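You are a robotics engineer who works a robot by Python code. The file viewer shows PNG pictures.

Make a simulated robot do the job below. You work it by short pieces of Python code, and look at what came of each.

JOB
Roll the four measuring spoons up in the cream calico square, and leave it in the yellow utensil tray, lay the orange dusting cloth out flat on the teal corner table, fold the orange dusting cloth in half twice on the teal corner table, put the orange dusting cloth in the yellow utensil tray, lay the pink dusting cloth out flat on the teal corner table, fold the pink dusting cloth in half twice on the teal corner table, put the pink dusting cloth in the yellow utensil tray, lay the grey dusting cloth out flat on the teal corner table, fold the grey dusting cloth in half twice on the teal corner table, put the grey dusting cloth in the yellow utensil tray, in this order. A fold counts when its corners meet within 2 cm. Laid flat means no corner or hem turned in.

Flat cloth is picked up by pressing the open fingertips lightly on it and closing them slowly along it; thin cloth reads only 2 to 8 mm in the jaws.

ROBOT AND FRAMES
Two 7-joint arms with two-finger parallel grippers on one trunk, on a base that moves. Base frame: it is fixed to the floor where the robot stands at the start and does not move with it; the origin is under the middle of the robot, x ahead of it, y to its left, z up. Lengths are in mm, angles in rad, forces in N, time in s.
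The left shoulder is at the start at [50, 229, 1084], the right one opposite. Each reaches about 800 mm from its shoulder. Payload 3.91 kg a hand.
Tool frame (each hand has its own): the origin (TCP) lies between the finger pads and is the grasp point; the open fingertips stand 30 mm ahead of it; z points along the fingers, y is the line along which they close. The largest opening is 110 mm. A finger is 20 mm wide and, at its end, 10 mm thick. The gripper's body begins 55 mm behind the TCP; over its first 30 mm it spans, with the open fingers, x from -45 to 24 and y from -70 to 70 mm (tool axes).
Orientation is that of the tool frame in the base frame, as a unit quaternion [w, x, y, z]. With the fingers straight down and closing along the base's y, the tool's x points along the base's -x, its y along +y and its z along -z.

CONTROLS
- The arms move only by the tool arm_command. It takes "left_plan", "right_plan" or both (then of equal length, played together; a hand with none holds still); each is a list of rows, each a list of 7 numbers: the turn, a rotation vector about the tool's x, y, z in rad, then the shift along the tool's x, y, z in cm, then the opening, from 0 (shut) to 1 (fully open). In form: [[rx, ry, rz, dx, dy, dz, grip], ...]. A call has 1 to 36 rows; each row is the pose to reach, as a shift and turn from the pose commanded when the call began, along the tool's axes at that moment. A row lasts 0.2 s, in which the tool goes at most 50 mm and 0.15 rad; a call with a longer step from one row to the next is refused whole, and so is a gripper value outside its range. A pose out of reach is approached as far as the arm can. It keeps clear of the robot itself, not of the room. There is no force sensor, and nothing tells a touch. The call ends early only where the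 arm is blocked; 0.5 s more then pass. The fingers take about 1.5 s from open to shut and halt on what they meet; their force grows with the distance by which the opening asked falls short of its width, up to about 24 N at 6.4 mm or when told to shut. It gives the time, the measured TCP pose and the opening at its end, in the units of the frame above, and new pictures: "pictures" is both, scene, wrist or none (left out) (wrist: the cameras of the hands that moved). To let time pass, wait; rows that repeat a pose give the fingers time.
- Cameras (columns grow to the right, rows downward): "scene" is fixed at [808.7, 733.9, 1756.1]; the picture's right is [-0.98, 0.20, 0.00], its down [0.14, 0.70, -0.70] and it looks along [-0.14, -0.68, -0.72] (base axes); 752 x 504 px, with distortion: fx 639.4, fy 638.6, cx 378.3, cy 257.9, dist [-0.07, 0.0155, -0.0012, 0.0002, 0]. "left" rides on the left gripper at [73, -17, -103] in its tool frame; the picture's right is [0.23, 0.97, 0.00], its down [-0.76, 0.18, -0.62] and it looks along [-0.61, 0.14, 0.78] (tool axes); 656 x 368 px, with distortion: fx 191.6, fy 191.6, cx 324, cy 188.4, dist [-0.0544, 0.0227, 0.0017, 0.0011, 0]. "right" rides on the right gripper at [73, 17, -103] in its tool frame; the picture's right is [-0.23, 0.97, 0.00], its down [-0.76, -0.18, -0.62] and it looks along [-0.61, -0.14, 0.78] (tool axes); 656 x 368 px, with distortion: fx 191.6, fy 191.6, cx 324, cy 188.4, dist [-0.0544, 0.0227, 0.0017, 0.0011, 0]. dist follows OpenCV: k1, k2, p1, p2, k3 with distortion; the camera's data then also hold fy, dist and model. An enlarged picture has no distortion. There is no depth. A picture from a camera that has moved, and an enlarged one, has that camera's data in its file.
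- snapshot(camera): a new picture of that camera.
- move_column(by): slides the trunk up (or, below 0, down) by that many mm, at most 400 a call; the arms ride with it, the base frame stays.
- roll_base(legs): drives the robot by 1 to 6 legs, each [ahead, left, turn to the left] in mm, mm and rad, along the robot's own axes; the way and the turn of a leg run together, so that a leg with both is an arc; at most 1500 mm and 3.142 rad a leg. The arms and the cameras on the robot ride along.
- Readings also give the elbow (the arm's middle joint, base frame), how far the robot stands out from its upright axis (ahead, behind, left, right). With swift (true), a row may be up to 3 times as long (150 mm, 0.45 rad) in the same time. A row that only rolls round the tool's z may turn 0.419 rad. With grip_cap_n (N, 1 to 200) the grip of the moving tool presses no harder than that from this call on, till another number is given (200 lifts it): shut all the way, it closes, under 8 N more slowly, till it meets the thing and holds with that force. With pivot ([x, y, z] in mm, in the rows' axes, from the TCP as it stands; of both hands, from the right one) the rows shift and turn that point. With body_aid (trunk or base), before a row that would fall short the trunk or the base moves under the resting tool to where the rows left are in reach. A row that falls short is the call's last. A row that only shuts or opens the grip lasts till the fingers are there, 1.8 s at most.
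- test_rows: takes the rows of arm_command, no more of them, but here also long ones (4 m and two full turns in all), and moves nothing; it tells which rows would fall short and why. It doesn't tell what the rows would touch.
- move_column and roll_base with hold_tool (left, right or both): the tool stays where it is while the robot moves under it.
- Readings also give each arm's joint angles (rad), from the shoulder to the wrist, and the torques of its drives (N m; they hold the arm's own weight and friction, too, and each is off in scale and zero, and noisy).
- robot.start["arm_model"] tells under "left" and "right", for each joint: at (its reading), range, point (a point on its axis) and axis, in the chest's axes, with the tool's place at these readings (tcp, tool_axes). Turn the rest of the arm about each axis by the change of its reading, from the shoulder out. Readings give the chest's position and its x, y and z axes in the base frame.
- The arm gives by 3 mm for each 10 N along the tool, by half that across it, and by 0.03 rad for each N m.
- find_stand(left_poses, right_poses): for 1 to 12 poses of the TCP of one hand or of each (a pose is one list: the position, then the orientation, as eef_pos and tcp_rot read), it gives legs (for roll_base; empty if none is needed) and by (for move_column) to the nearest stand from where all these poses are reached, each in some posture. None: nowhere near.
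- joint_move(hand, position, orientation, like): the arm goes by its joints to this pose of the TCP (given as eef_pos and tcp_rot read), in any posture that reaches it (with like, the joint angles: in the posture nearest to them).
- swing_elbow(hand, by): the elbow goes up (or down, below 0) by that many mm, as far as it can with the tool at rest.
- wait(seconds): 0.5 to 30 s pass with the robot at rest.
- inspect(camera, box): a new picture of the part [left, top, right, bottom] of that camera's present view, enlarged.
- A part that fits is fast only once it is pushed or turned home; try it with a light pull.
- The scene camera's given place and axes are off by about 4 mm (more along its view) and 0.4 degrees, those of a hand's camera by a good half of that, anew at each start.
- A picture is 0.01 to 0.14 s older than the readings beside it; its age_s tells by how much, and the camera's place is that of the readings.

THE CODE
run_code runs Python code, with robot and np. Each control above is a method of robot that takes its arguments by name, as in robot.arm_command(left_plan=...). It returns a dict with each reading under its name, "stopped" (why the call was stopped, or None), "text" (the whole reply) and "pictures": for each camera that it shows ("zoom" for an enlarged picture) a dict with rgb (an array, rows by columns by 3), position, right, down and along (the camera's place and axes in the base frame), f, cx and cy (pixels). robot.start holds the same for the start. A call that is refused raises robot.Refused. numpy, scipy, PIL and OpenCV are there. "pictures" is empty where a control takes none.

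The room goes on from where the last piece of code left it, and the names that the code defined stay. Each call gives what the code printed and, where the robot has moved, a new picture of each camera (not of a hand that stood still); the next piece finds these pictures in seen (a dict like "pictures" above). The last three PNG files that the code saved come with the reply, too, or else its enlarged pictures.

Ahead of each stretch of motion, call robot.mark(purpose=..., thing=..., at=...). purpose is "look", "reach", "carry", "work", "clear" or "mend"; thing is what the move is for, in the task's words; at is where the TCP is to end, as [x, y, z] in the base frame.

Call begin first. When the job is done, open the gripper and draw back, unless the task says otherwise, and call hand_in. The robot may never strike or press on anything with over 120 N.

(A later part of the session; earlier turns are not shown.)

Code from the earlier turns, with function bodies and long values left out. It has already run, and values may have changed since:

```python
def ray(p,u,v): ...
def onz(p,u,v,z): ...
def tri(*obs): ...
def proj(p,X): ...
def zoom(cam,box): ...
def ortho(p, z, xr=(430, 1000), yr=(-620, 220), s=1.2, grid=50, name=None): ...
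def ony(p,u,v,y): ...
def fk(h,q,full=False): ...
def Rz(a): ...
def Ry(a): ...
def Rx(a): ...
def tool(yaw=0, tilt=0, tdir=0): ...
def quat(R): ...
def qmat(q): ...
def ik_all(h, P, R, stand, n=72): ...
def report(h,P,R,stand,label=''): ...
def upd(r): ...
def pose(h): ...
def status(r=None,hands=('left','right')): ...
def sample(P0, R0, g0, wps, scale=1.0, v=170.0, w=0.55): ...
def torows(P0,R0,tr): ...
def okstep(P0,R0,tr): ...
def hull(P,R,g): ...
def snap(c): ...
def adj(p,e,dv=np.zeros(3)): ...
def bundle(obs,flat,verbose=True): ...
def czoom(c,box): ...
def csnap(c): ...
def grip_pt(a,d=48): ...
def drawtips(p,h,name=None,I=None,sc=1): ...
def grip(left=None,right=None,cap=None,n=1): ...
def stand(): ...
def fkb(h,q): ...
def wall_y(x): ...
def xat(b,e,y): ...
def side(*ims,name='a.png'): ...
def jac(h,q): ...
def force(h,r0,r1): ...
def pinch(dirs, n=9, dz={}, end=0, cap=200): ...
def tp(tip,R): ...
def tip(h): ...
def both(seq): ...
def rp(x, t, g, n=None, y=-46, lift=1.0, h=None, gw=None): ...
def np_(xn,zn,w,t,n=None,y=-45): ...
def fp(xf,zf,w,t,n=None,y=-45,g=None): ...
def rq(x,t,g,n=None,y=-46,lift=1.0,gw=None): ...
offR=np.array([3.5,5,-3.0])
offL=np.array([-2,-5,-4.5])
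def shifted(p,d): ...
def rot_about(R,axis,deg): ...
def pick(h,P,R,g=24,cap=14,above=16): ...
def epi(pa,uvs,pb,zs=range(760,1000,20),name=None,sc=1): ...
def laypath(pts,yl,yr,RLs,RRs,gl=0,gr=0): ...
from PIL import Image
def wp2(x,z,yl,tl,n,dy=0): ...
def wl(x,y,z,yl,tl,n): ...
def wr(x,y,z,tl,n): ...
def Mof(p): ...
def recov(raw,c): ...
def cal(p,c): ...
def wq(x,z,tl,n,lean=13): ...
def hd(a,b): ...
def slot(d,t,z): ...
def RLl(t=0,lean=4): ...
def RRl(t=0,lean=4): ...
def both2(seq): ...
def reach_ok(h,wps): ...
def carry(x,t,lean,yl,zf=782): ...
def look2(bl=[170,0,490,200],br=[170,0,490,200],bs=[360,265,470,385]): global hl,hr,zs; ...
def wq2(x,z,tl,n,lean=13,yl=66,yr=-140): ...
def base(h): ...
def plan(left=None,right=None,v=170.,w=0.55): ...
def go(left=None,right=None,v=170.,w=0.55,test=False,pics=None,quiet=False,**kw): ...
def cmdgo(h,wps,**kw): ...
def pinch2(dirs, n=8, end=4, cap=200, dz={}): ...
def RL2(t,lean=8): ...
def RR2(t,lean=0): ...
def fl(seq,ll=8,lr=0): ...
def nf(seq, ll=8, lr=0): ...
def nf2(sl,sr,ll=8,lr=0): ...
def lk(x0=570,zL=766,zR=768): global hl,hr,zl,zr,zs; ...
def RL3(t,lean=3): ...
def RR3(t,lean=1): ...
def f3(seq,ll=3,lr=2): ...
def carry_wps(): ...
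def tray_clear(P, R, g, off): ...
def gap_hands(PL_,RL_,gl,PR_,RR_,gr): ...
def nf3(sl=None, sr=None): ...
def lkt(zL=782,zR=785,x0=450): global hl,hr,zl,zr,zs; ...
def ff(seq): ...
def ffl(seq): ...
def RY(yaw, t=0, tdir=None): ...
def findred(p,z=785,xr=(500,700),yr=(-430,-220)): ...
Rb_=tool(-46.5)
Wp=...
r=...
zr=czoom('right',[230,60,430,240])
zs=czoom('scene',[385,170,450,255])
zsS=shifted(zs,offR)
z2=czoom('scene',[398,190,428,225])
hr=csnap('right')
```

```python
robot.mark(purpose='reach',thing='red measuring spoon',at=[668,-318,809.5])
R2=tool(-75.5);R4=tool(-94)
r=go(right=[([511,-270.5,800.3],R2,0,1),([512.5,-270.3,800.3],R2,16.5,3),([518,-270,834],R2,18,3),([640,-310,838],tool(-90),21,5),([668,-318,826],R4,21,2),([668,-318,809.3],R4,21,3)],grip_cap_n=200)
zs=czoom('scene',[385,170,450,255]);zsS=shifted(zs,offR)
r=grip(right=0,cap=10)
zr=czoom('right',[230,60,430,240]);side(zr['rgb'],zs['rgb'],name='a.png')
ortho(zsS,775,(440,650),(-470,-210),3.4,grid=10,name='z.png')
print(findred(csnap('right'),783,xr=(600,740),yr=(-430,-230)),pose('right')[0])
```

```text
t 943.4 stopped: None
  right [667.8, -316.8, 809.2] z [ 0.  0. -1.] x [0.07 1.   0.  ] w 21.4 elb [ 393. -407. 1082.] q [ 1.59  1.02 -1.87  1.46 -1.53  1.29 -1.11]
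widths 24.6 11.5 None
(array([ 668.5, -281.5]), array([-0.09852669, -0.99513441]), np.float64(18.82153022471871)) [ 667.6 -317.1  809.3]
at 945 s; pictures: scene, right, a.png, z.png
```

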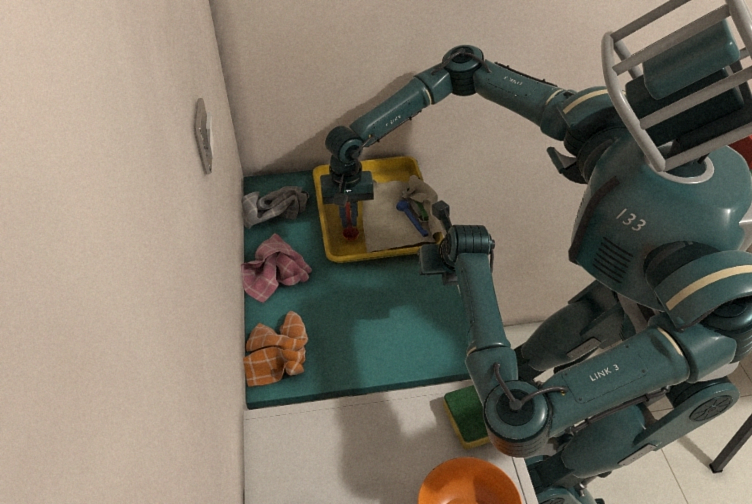

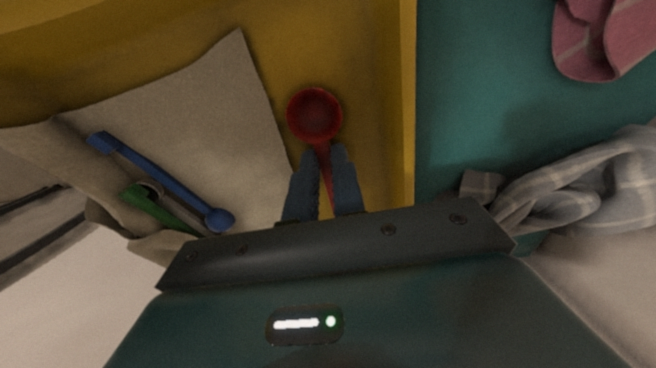

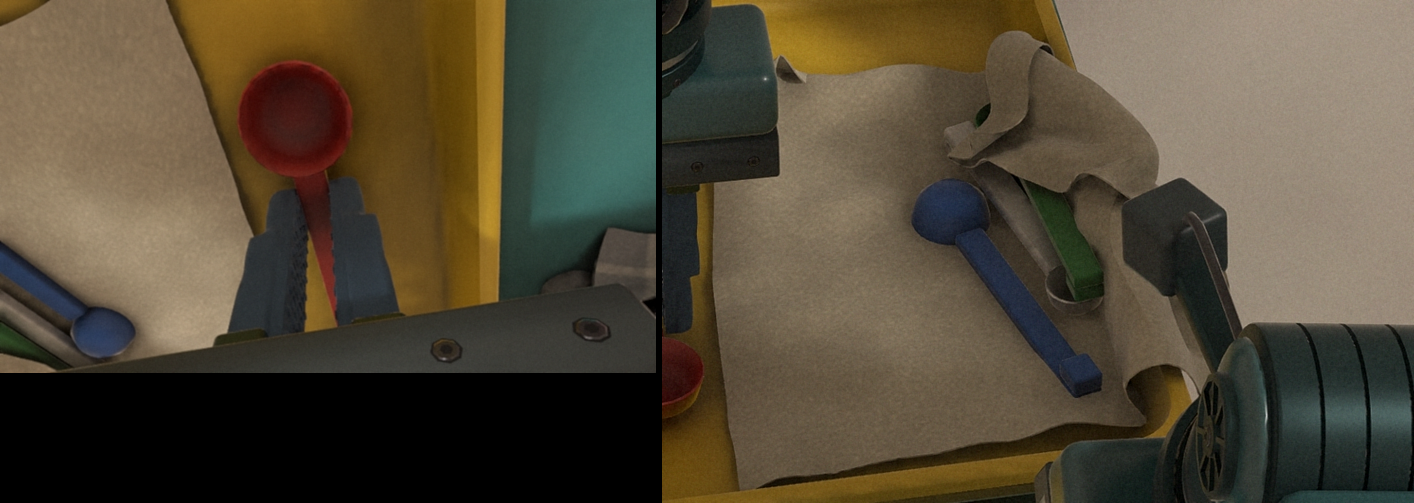

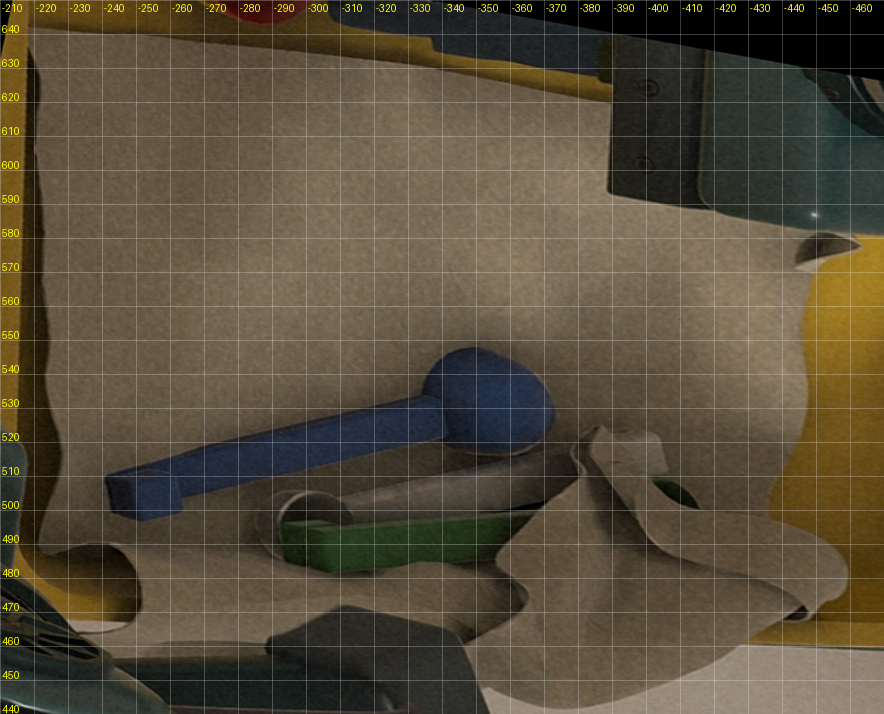

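```python
robot.mark(purpose='carry',thing='red measuring spoon',at=[543,-307,811])
R5=tool(-81.2)
r=go(right=[([664,-317,826],R4,0,2),([575,-309,828],tool(-83),0,5),([549,-307,818],R5,0,2),([543,-307,812],R5,0,3)])
zr=czoom('right',[230,60,430,240]);zs=czoom('scene',[385,170,450,255]);side(zr['rgb'],zs['rgb'],name='a.png')
```

```text
t 947.4 stopped: None
  right [542.8, -305.6, 812.4] z [-0.  0. -1.] x [-0.16  0.99  0.  ] w 11.5 elb [ 291. -449. 1080.] q [ 1.6   1.38 -1.87  1.99 -1.68  1.32 -1.14]
at 947 s; pictures: scene, right, a.png
```

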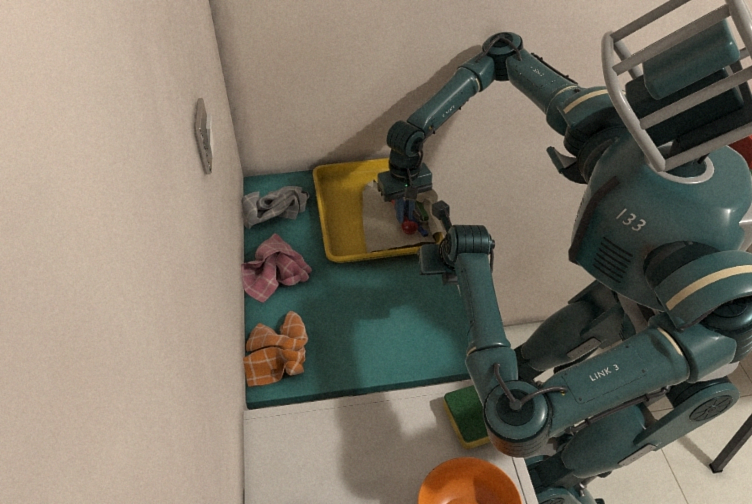

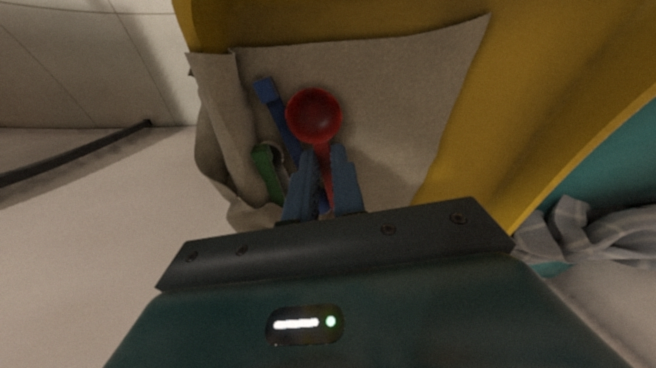

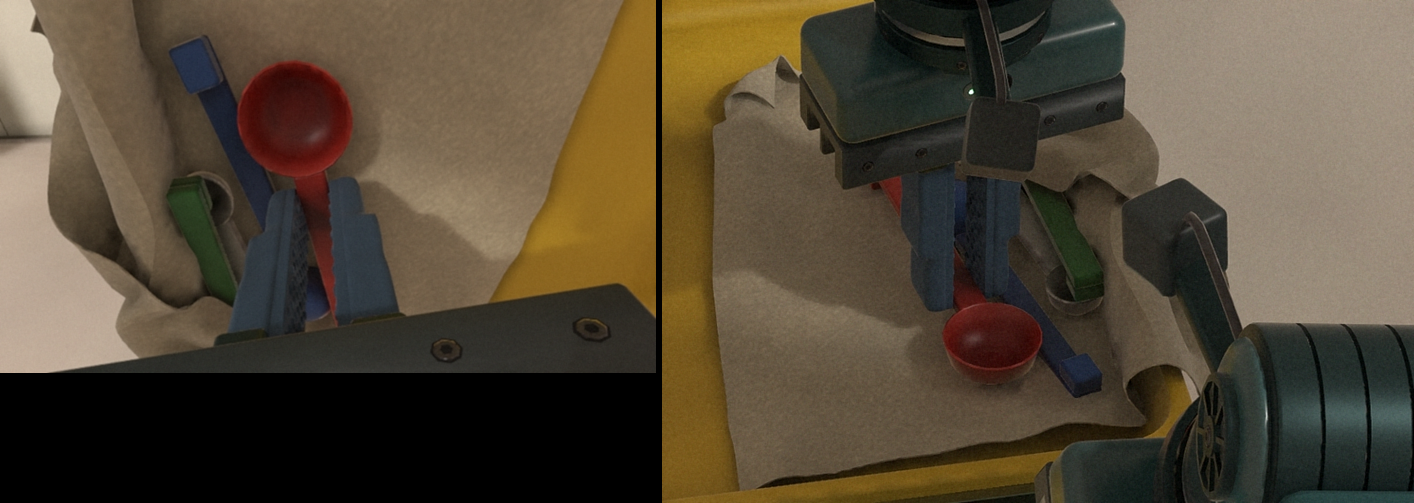

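```python
robot.mark(purpose='reach',thing='cream calico square',at=[520,-392,850])
r=go(right=[([543,-307,810.7],R5,0,1),([543,-307,810.7],R5,19,3),([543,-309,838],R5,20,2)],grip_cap_n=200,quiet=True)
Rg=tool(-183,10,87);RL1=RLl(8,28)
Wr=[([535,-350,850],tool(-125),24,5),(tp([522,-388,818],Rg),Rg,26,6)]
Wl=[(tp([500,-130,860],RLl(6,31)),RLl(6,31),26,5),(tp([468,-212,835],RL1),RL1,28,6)]
print(gap_hands(Wl[0][0],Wl[0][1],28,Wr[0][0],Wr[0][1],26),gap_hands(Wl[-1][0],RL1,28,Wr[-1][0],Rg,26))
if go(left=Wl,right=Wr,test=True): r=go(left=Wl,right=Wr)
zl=czoom('left',[230,60,430,230]);zr=czoom('right',[200,60,440,230]);side(zl['rgb'],zr['rgb'],name='a.png')
zs=czoom('scene',[385,170,465,260]);Image.fromarray(zs['rgb']).save('z.png')
```

```text
(138.9, array([ 522., -151., 1015.]), array([ 585., -269.,  980.])) (106.8, array([ 484., -241.,  990.]), array([ 480., -337.,  943.]))
left rows 16 min tip z 827 body z 879 max x 598 y -237..55
right rows 16 min tip z 809 body z 890 max x 631 y -486..-217
every row is in reach
t 953.2 stopped: None
  left [464.3, -197.3, 861.1] z [ 0.09 -0.48 -0.87] x [-0.12 -0.88  0.47] w 27.6 elb [ 518.  186. 1009.] q [ 1.31 -0.31 -1.57  1.53 -2.07  1.2   0.24]
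  right [521.3, -392.3, 846.9] z [ 0.01  0.17 -0.98] x [ 1.   -0.05 -0.  ] w 26.5 elb [ 225. -456. 1081.] q [ 1.55  1.59 -1.71  1.8  -1.43  1.38  0.2 ]
at 953 s; pictures: scene, right, left, a.png, z.png
```

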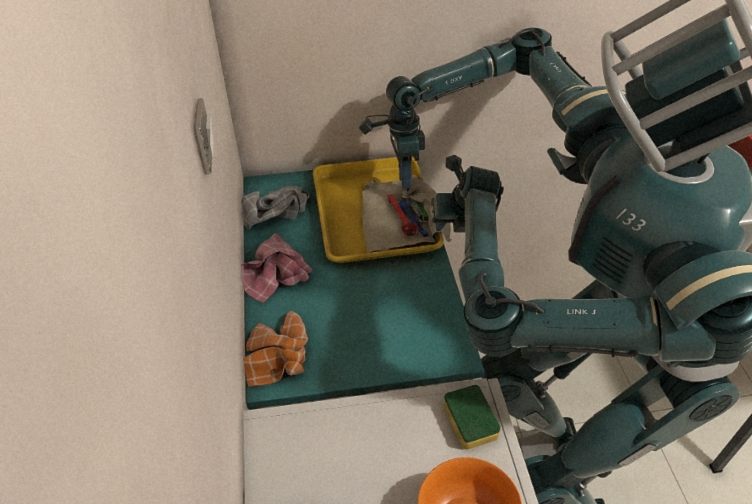

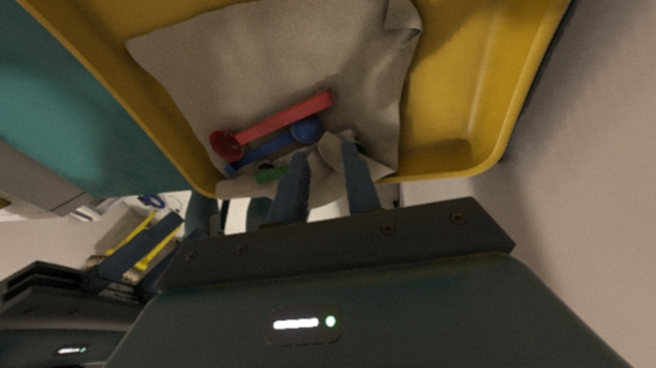

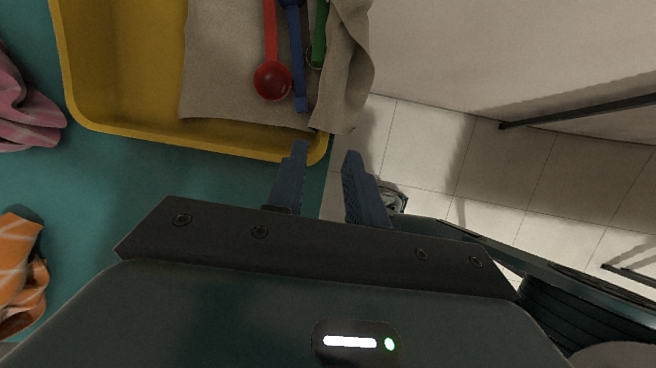

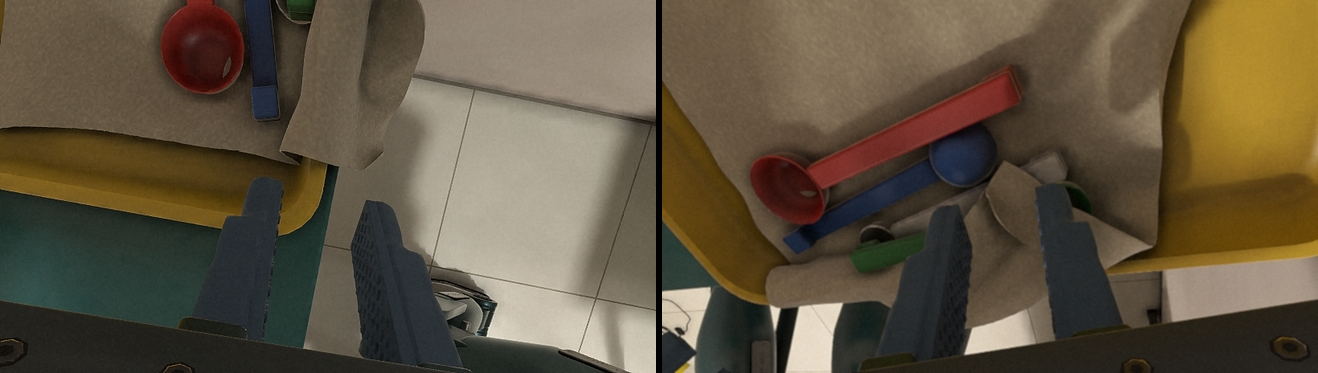

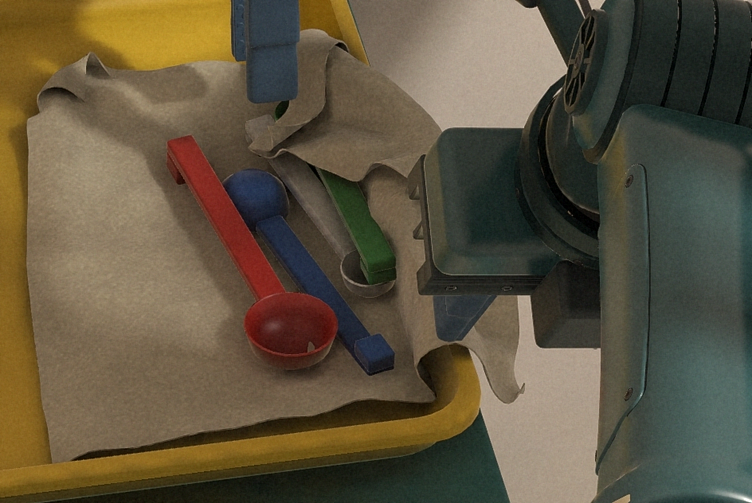

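```python
l1=czoom('left',[245,50,315,120]);s1=czoom('scene',[398,215,428,242]);side(l1['rgb'],s1['rgb'],name='a.png')
l2=czoom('left',[295,70,385,160]);s2=czoom('scene',[420,205,460,250]);side(l2['rgb'],s2['rgb'],name='b.png')
r3=czoom('right',[295,110,405,200]);s3=czoom('scene',[400,172,440,208]);side(r3['rgb'],s3['rgb'],name='z.png')
```

```text
at 953 s; pictures: a.png, b.png, z.png
```

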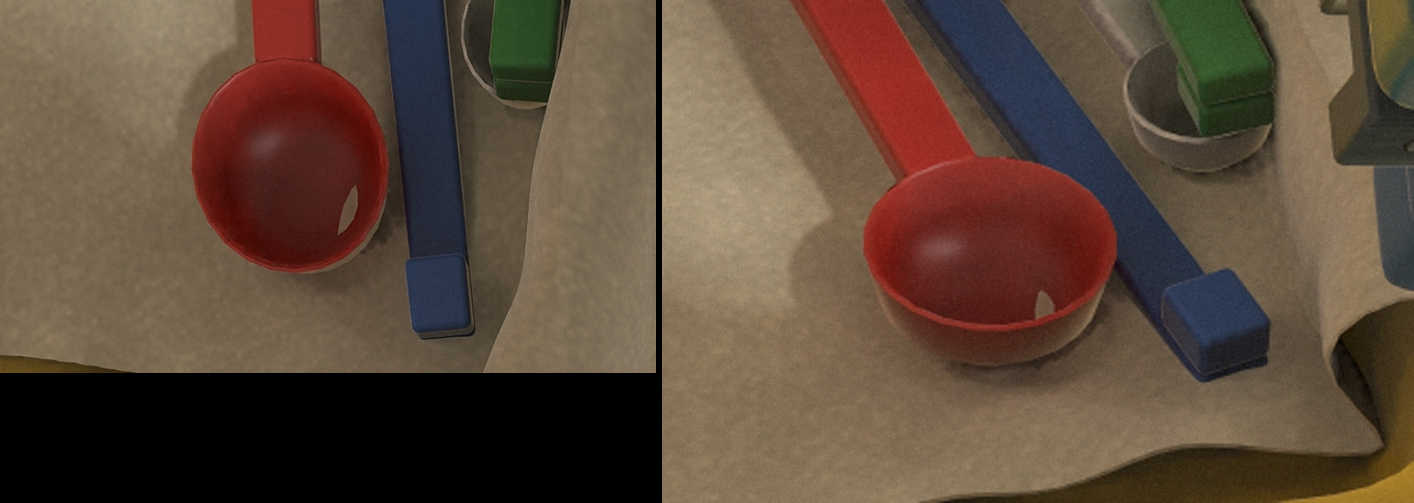

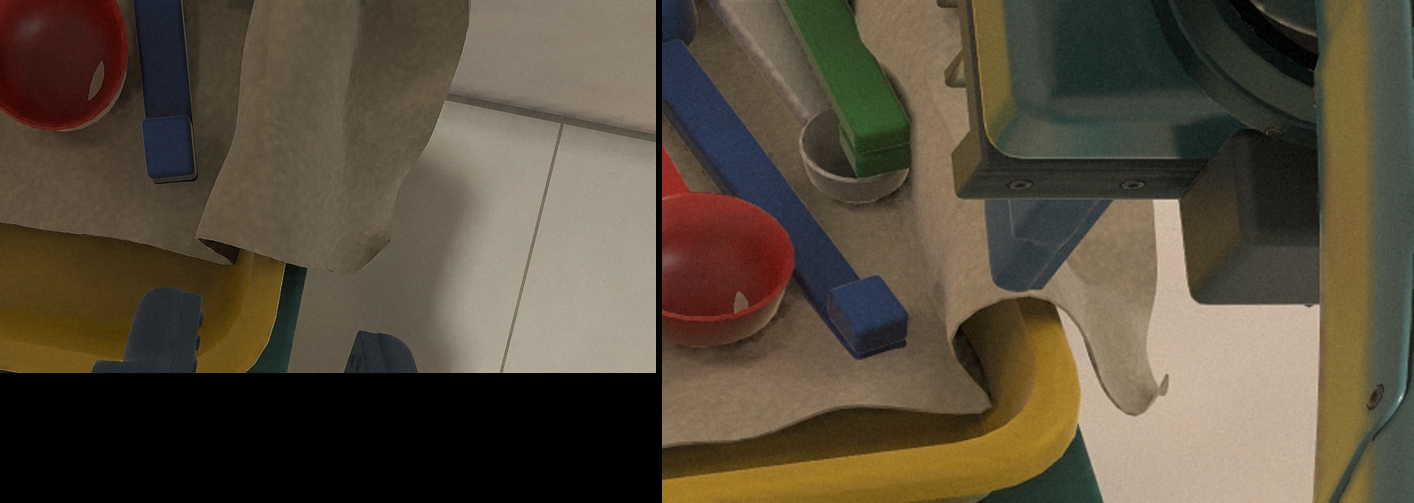

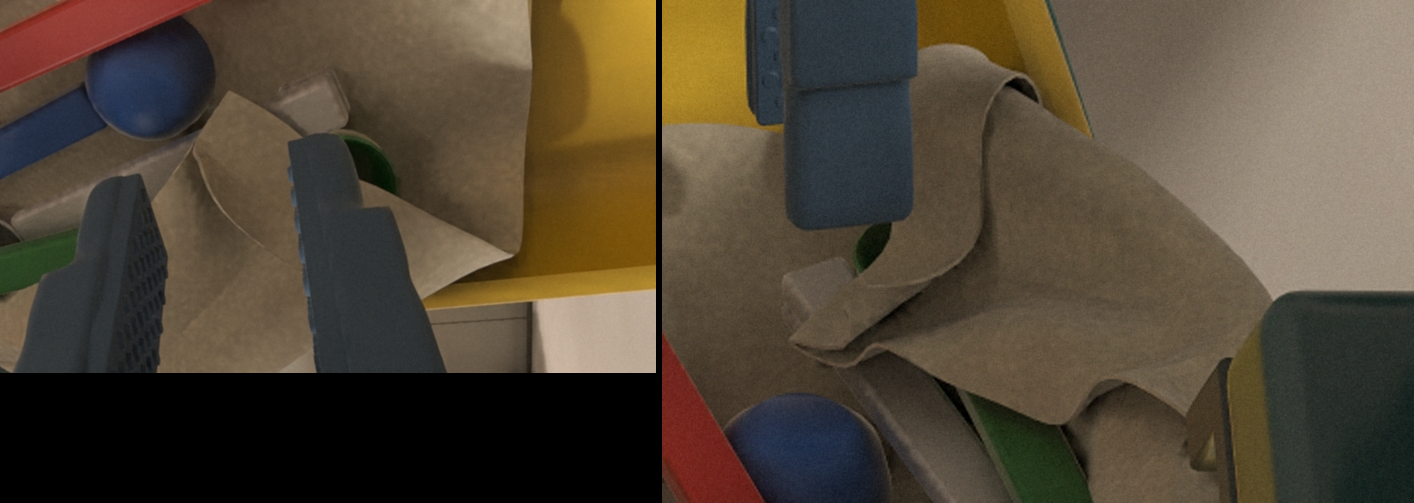

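```python
s3S=shifted(s3,offR)
for n,a,b in[('tip',(229,92),(128,343)),('e1',(197,152),(194,287)),('e2',(232,222),(313,245)),('white end',(333,68),(121,275)),('white end2',(350,115),(176,260)),('corner R',(517,256),(300,45)),('near edge',(160,195),(300,370))]:
    X,e=tri((r3,*a),(s3S,*b));print(n,np.round(X,1),e)
hr=csnap('right');ortho(hr,787,(450,600),(-470,-310),4,grid=10,name='a.png')
s2L=shifted(s2,offL)
for n,a,b in[('L corner',(389,240),(505,377)),('L low',(350,272),(475,414)),('L bulge',(196,238),(292,335)),('L base',(232,263),(328,408)),('L top',(290,262),(370,297))]:
    X,e=tri((l2,*a),(s2L,*b));print(n,np.round(X,1),e)
```

```text
tip [ 527.1 -381.5  778.1] [1.1, 1.1]
e1 [ 519.2 -374.9  793.3] [2.8, 2.8]
e2 [ 499.1 -378.2  794.8] [4.4, 4.4]
white end [ 523.9 -405.   772.6] [2.5, 2.5]
white end2 [ 513.  -406.8  772.9] [1.6, 1.6]
corner R [ 481.8 -439.7  790.6] [0.6, 0.6]
near edge [ 505.1 -359.1  785.2] [3.6, 3.6]
L corner [ 437.1 -250.7  755.3] [1.9, 1.9]
L low [ 446.6 -240.3  756.6] [1.7, 1.7]
L bulge [ 487.2 -239.5  786.8] [1.0, 1.0]
L base [ 479.2 -236.9  767.7] [1.2, 1.2]
L top [ 467.6 -237.7  794.2] [5.6, 5.6]
at 953 s; pictures: a.png
```

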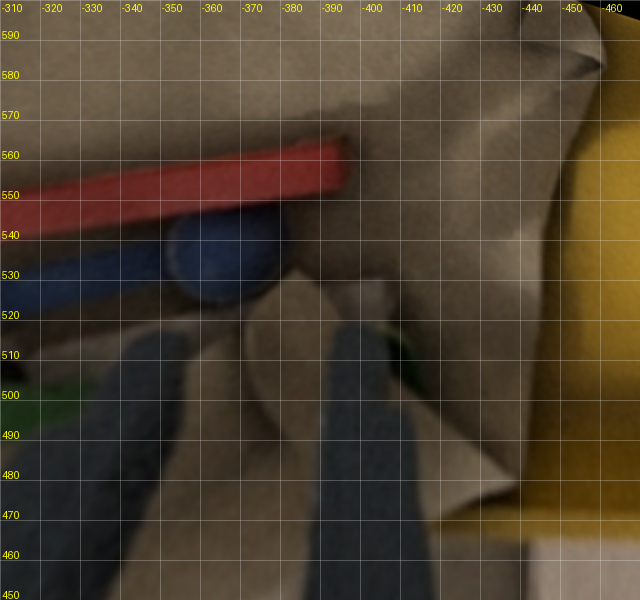

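```python
Rg=tool(-183,8,87);cg=np.array([517,-385,787.5])
robot.mark(purpose='reach',thing='cream calico square',at=list(np.round(tp(cg,Rg))))
r=go(right=[(tp(cg+[0,0,16],Rg),Rg,32,2),(tp(cg,Rg),Rg,32,3)],quiet=True)
z0=czoom('right',[270,100,400,200])
r=pinch2({'right':np.array([0,0.0,0])},n=5,end=6,cap=200,dz={'right':-0.5})
r=grip(right=0,cap=5)
zr=czoom('right',[270,100,400,200]);side(z0['rgb'],zr['rgb'],name='a.png')
zs=czoom('scene',[392,172,448,232]);Image.fromarray(zs['rgb']).save('z.png')
```

```text
t 956.9 stopped: None
  right [516.0, -388.3, 817.2] z [ 0.01  0.14 -0.99] x [ 1.   -0.05  0.  ] w 5.1 elb [ 226. -456. 1080.] q [ 1.49  1.59 -1.74  1.83 -1.5   1.29  0.23]
widths 27.6 1.8 None
at 958 s; pictures: scene, right, a.png, z.png
```

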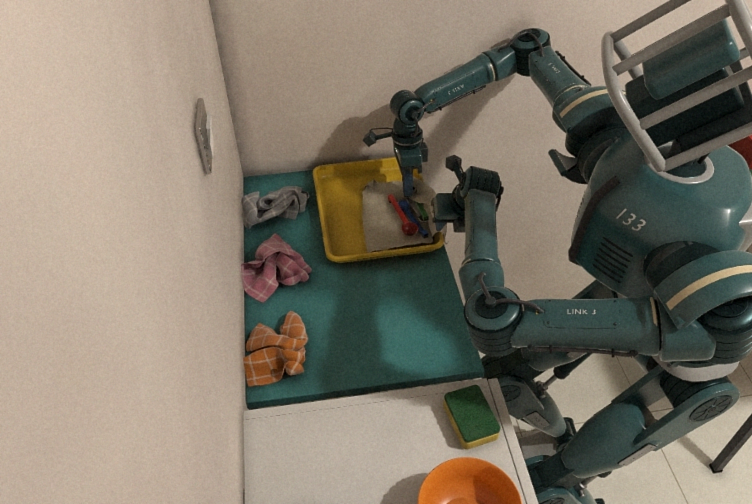

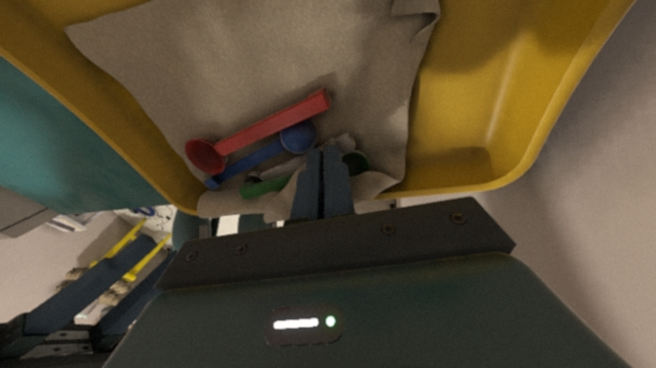

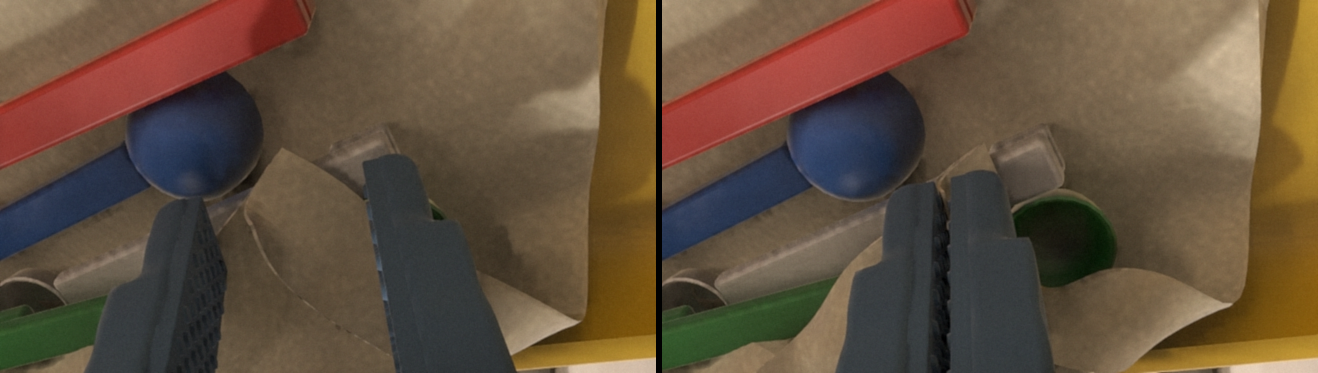

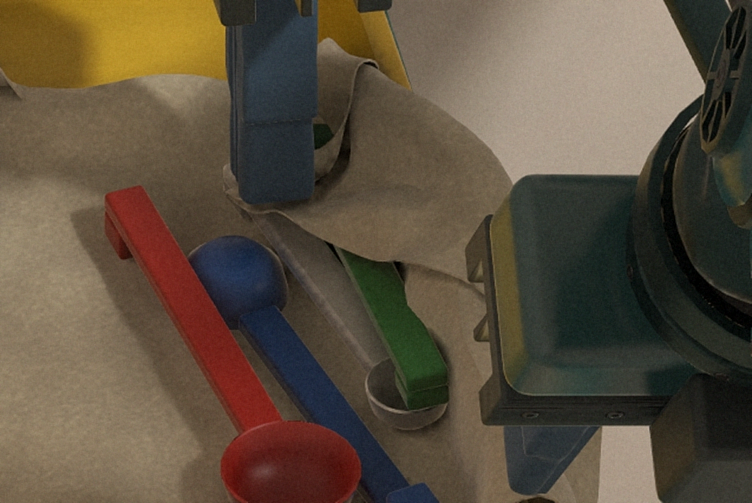

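```python
robot.mark(purpose='work',thing='cream calico square',at=[512,-428,868])
Wr=[(tp([515,-390,806],Rg),Rg,0,2),(tp([512,-422,838],Rg),Rg,0,4)]
r=go(right=Wr)
zl=czoom('left',[240,0,440,180]);zr=czoom('right',[140,60,440,250]);side(zl['rgb'],zr['rgb'],name='a.png')
zs=czoom('scene',[385,160,465,255]);Image.fromarray(zs['rgb']).save('z.png')
```

```text
t 959.5 stopped: None
  right [510.8, -425.7, 867.9] z [ 0.01  0.14 -0.99] x [ 1.   -0.05  0.  ] w 1.8 elb [ 210. -456. 1083.] q [ 1.55  1.64 -1.64  1.76 -1.44  1.46  0.12]
at 960 s; pictures: scene, right, a.png, z.png
```

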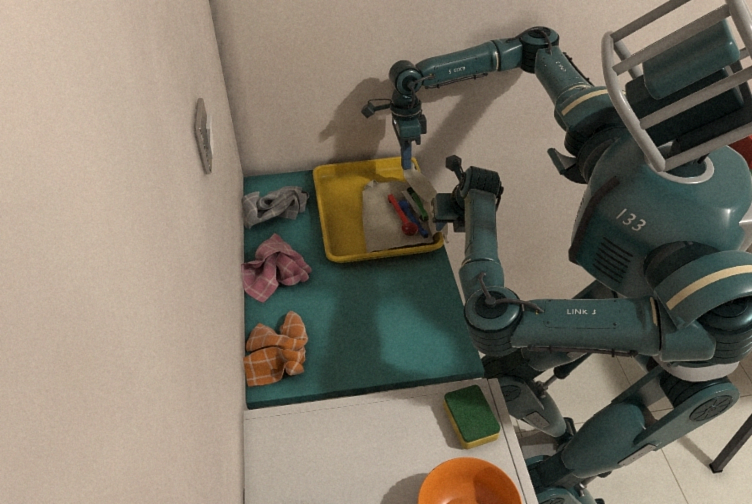

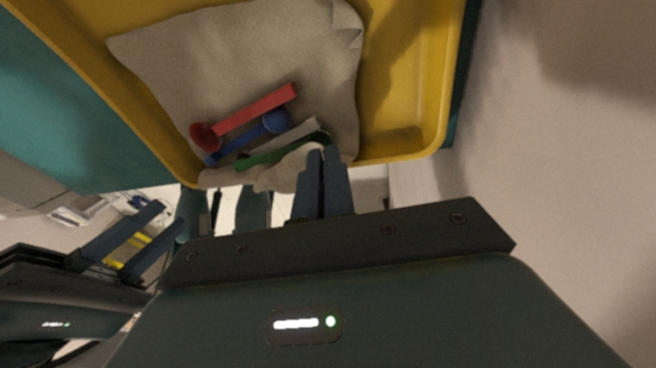

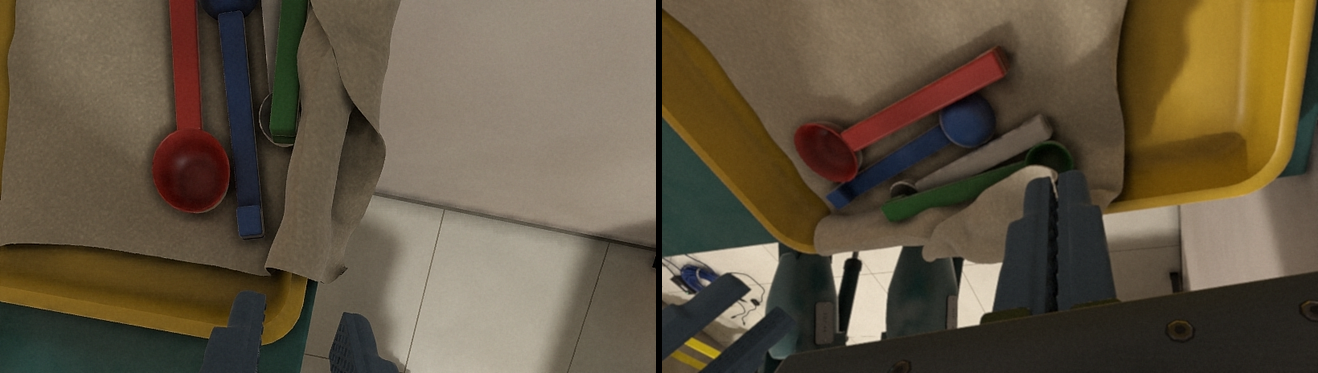

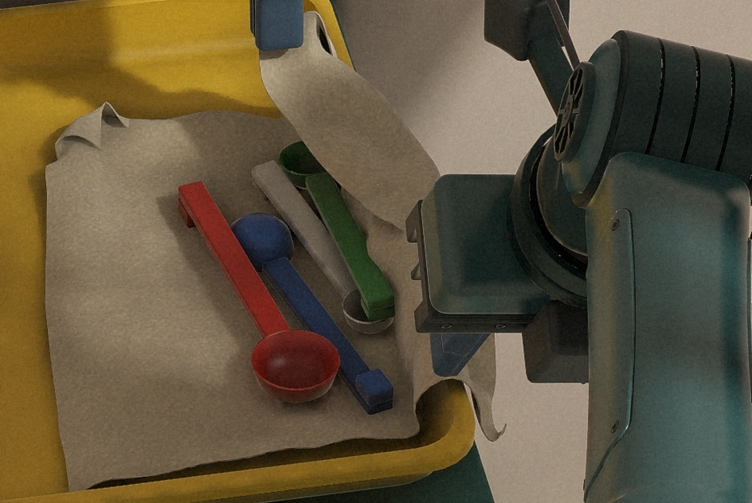

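```python
robot.mark(purpose='work',thing='cream calico square',at=[566,-430,816])
Rh=tool(-183,8,60)
Wr=[(tp([540,-426,828],Rg),Rg,0,3),(tp([560,-427,806],Rh),Rh,0,3),(tp([567,-427,788],Rh),Rh,0,3)]
if go(right=Wr,test=True): r=go(right=Wr)
zl=czoom('left',[240,0,440,180]);zr=czoom('right',[140,60,440,250]);side(zl['rgb'],zr['rgb'],name='a.png')
zs=czoom('scene',[385,160,465,255]);Image.fromarray(zs['rgb']).save('z.png')
```

```text
right rows 9 min tip z 786 body z 861 max x 652 y -519..-363
every row is in reach
t 961.9 stopped: None
  right [564.6, -429.5, 817.1] z [ 0.07  0.13 -0.99] x [ 1.   -0.05  0.06] w 1.8 elb [ 260. -454. 1076.] q [ 1.44  1.48 -1.68  1.59 -1.46  1.26  0.09]
at 962 s; pictures: scene, right, a.png, z.png
```

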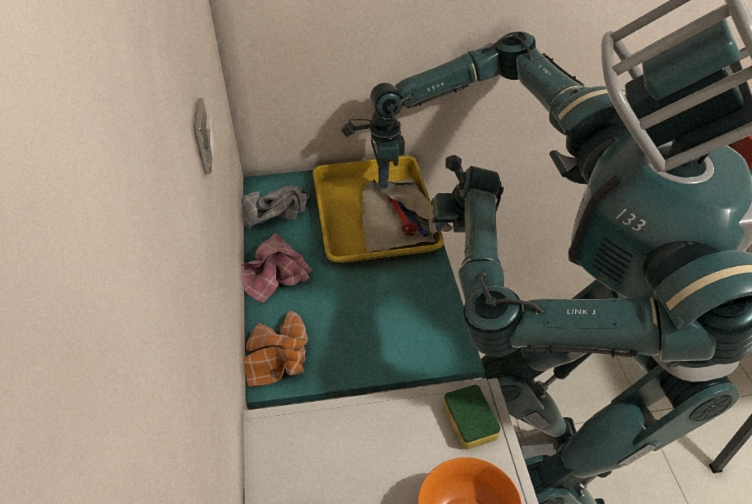

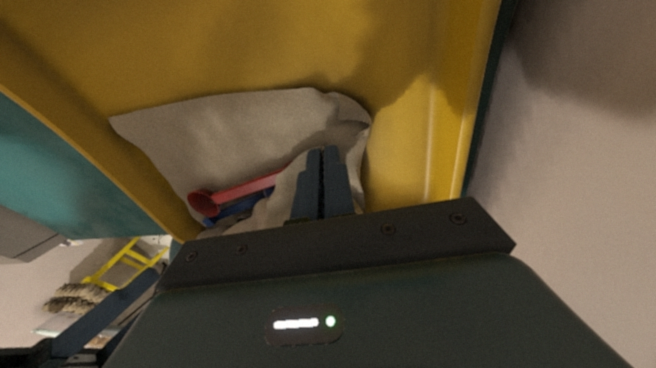

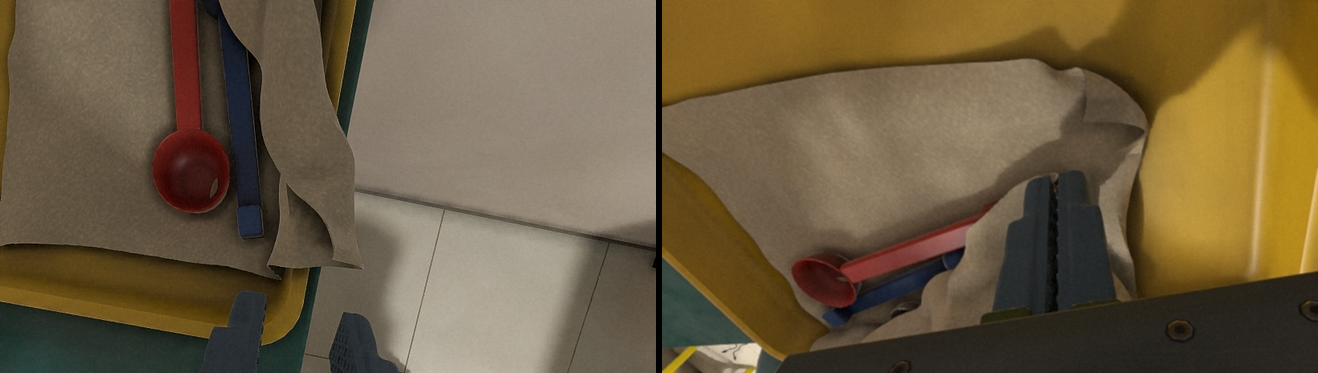

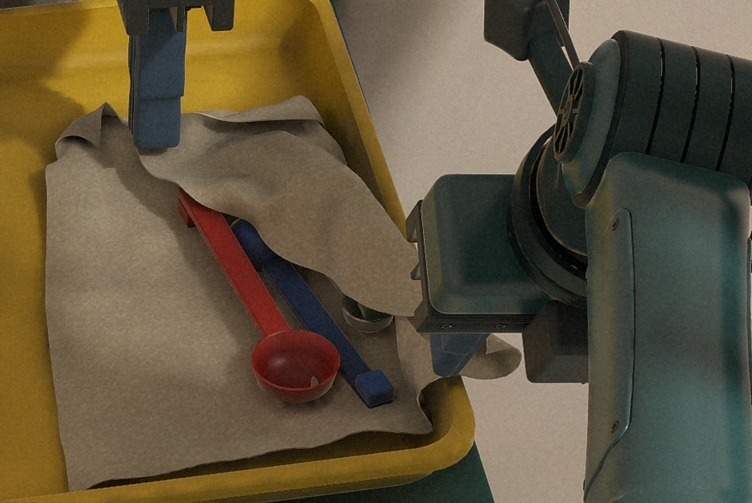

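```python
l2=czoom('left',[300,60,380,150]);s2=czoom('scene',[420,205,460,250]);side(l2['rgb'],s2['rgb'],name='b.png')
r2=czoom('right',[130,180,260,270]);Image.fromarray(r2['rgb']).save('a.png')
```

```text
at 962 s; pictures: b.png, a.png
```

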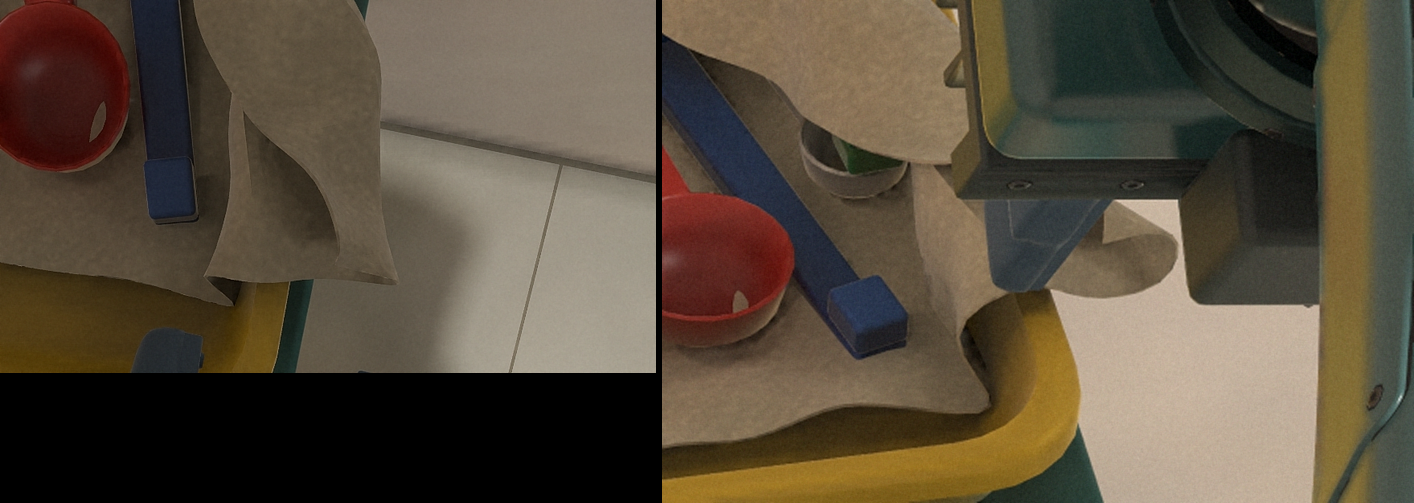

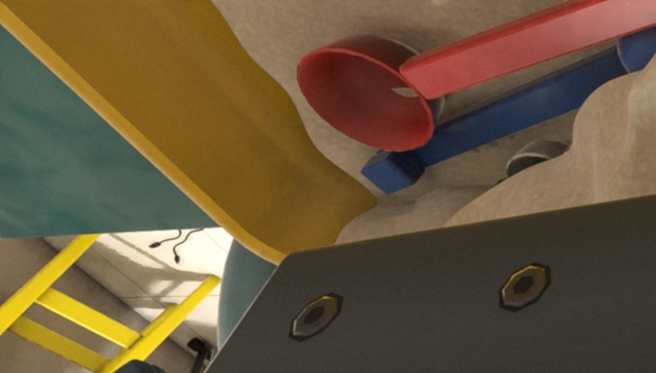

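```python
s2L=shifted(s2,offL)
for n,a,b in[('tip',(340,258),(441,243)),('bend',(397,283),(516,248)),('rim cross',(292,280),(365,290)),('bulge',(206,275),(299,333)),('base',(232,305),(328,408)),('top',(385,255),(500,215))]:
    X,e=tri((l2,*a),(s2L,*b));print(n,np.round(X,1),e)
RL2=RLl(12,28);cl=np.array([446,-249,800.])
Wl=[(tp(cl+[0,14,20],RL2),RL2,38,3),(tp(cl,RL2),RL2,38,3)]
print(tray_clear(Wl[-1][0],RL2,38,offL+np.array([-12,0,0])))
go(left=Wl,test=True)
```

```text
tip [ 454.5 -247.2  798.3] [2.1, 2.1]
bend [ 440.4 -243.3  798.2] [2.0, 2.0]
rim cross [ 467.6 -243.1  791.1] [5.0, 5.0]
bulge [ 485.4 -240.7  785.9] [1.1, 1.1]
base [ 479.4 -236.3  768.3] [1.2, 1.2]
top [ 443.8 -247.8  803.5] [1.0, 1.0]
(21.2, array([ 490., -237.,  806.]))
left rows 6 min tip z 789 body z 838 max x 526 y -273..-98
left hand would fall short: row 4, 5, 6 (row 4: joint 2 at its end (1 is at the shoulder); short by 10.0 mm and 0.0 rad; no clear posture reaches the last pose from here; it does with the base -71.0 mm ahead and -71.0 to the left; it does with the tool turned by [-0.209, -0.157, 0.052] rad about the base axes; with body_aid the robot looks for a place from which the rows are in reach)
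at 962 s; pictures: scene
```

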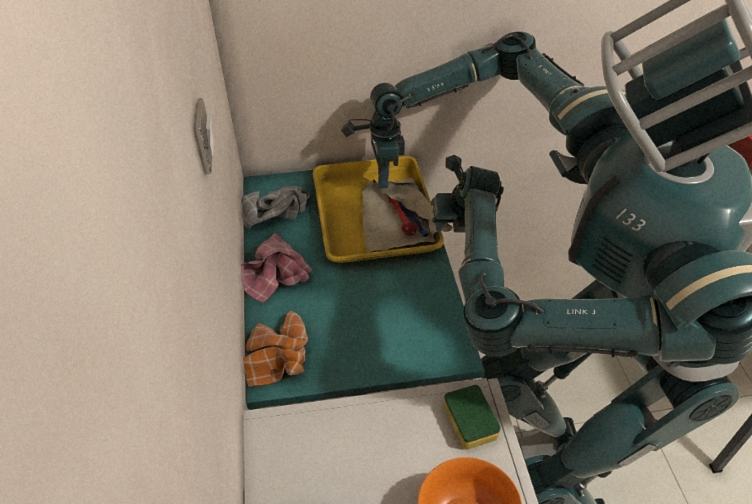

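```python
for t,l in[(8,38),(8,42),(0,38),(0,42),(-5,42),(4,46)]:
    R_=RLl(t,l);cl=np.array([446,-254,795.])
    Wl=[(tp(cl+[0,14,22],R_),R_,28,3),(tp(cl,R_),R_,28,3)]
    tr,n=plan(Wl,None,170,0.55)
    s=robot.test_rows(left_plan=torows(*base('left'),tr['left']))['text'];print(t,l,s[:150])
for t,l,p in[(10,36,(565,-245,790)),(20,33,(565,-245,790)),(20,36,(565,-250,785))]:
    R_=RLl(t,l);Wl=[(tp([500,-240,845],R_),R_,0,4),(tp(p,R_),R_,0,4)]
    tr,n=plan(Wl,None,170,0.55)
    s=robot.test_rows(left_plan=torows(*base('left'),tr['left']))['text'];print(t,l,p,s[:150],tray_clear(Wl[-1][0],R_,20,offL+np.array([-12,0,0])))
```

```text
8 38 every row is in reach
8 42 every row is in reach
0 38 every row is in reach
0 42 every row is in reach
-5 42 every row is in reach
4 46 every row is in reach
10 36 (565, -245, 790) every row is in reach (15.2, array([ 561., -231.,  785.]))
20 33 (565, -245, 790) every row is in reach (12.5, array([ 563., -231.,  783.]))
20 36 (565, -250, 785) every row is in reach (7.1, array([ 563., -236.,  777.]))
at 962 s; pictures: scene
```

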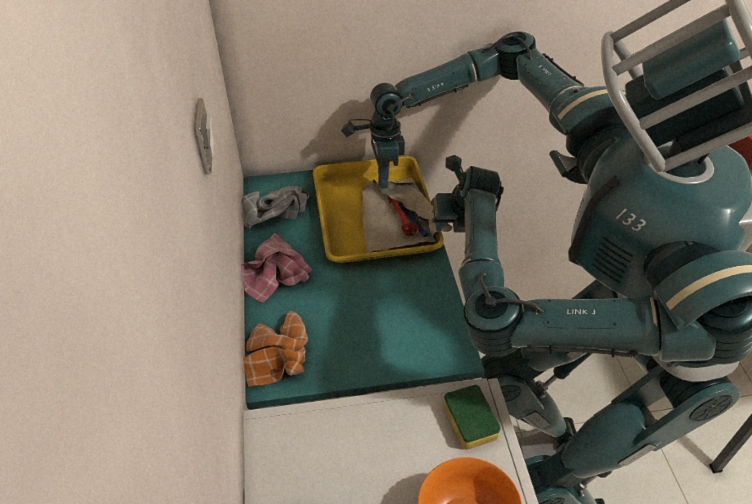

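```python
RL2=RLl(8,38);cl=np.array([446.5,-253,797.])
robot.mark(purpose='reach',thing='cream calico square',at=list(np.round(tp(cl,RL2))))
Wl=[(tp(cl+[0,14,20],RL2),RL2,28,4),(tp(cl,RL2),RL2,28,3)]
r=go(left=Wl)
l2=czoom('left',[270,100,390,210]);s2=czoom('scene',[420,205,460,250]);side(l2['rgb'],s2['rgb'],name='b.png')
```

```text
t 963.5 stopped: None
  left [442.7, -233.7, 820.5] z [ 0.07 -0.62 -0.78] x [-0.13 -0.78  0.61] w 27.6 elb [500. 176. 972.] q [ 1.17 -0.35 -1.66  1.47 -2.26  0.98  0.28]
at 964 s; pictures: scene, left, b.png
```

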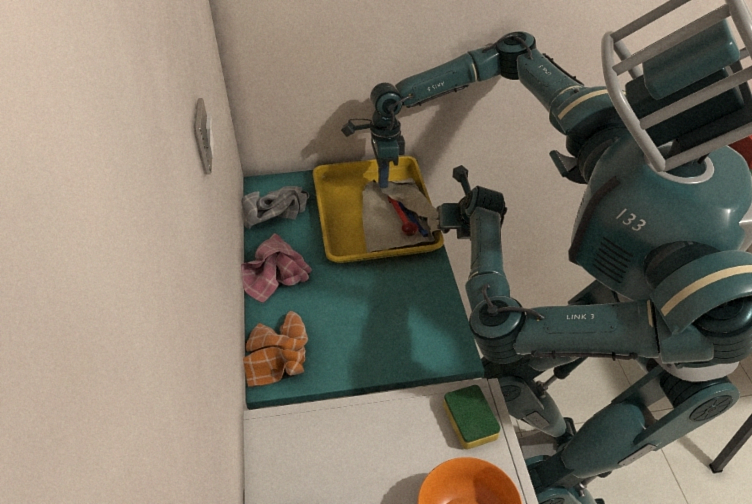

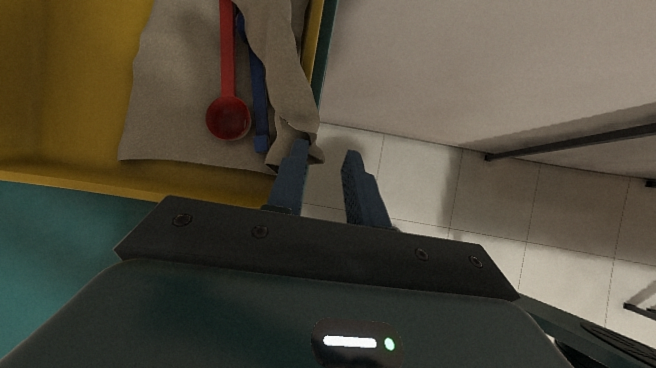

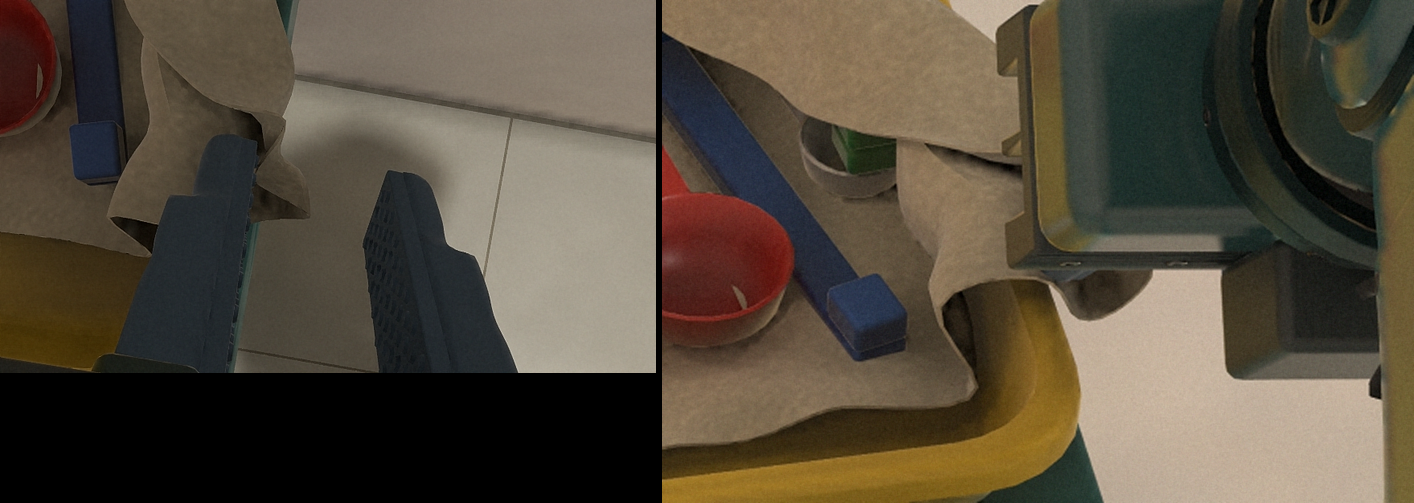

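```python
s2L=shifted(s2,offL)
for n,a,b in[('bend',(310,217),(490,275)),('low',(262,219),(423,320)),('bulge',(108,217),(272,300))]:
    X,e=tri((l2,*a),(s2L,*b));print(n,np.round(X,1),e)
P,R=pose('left');print('far pad',np.round(P+30*R[:,2]+R[:,1]*np.sign(R[0,1])*13.8,1),'near',np.round(P+30*R[:,2]-R[:,1]*np.sign(R[0,1])*13.8,1))
l3=czoom('left',[295,120,355,180]);Image.fromarray(l3['rgb']).save('a.png')
```

```text
bend [ 443.1 -249.7  785.1] [1.7, 1.7]
low [ 456.  -249.2  775.5] [2.0, 2.0]
bulge [ 490.3 -243.1  793. ] [1.5, 1.5]
far pad [ 458.4 -253.1  798.9] near [ 431.1 -251.5  795.2]
at 964 s; pictures: a.png
```

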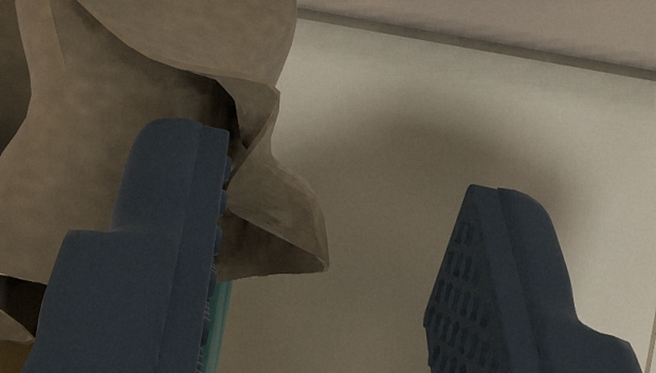

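```python
for t,l in[(30,44),(30,48),(25,44),(25,48),(20,42),(30,53)]:
    W=ffl([((457,-254,800),t,l,30,4),((456,-254,800),t,l,5,4)])
    tr,n=plan(W['left'],None,170,0.55)
    s=robot.test_rows(left_plan=torows(*base('left'),tr['left']))['text'];hs=[hull(*a) for a in tr['left']]
    print(t,l,s[:110],'body z',round(min(a[1][:,2].min() for a in hs)))
```

```text
30 44 every row is in reach body z 783
30 48 every row is in reach body z 778
25 44 every row is in reach body z 791
25 48 every row is in reach body z 785
20 42 every row is in reach body z 802
30 53 left hand would fall short: row 8, 9, 10 (row 8: joint 5 at its end (1 is at the shoulder); short by 4.0 mm an body z 771
at 964 s; pictures: scene
```

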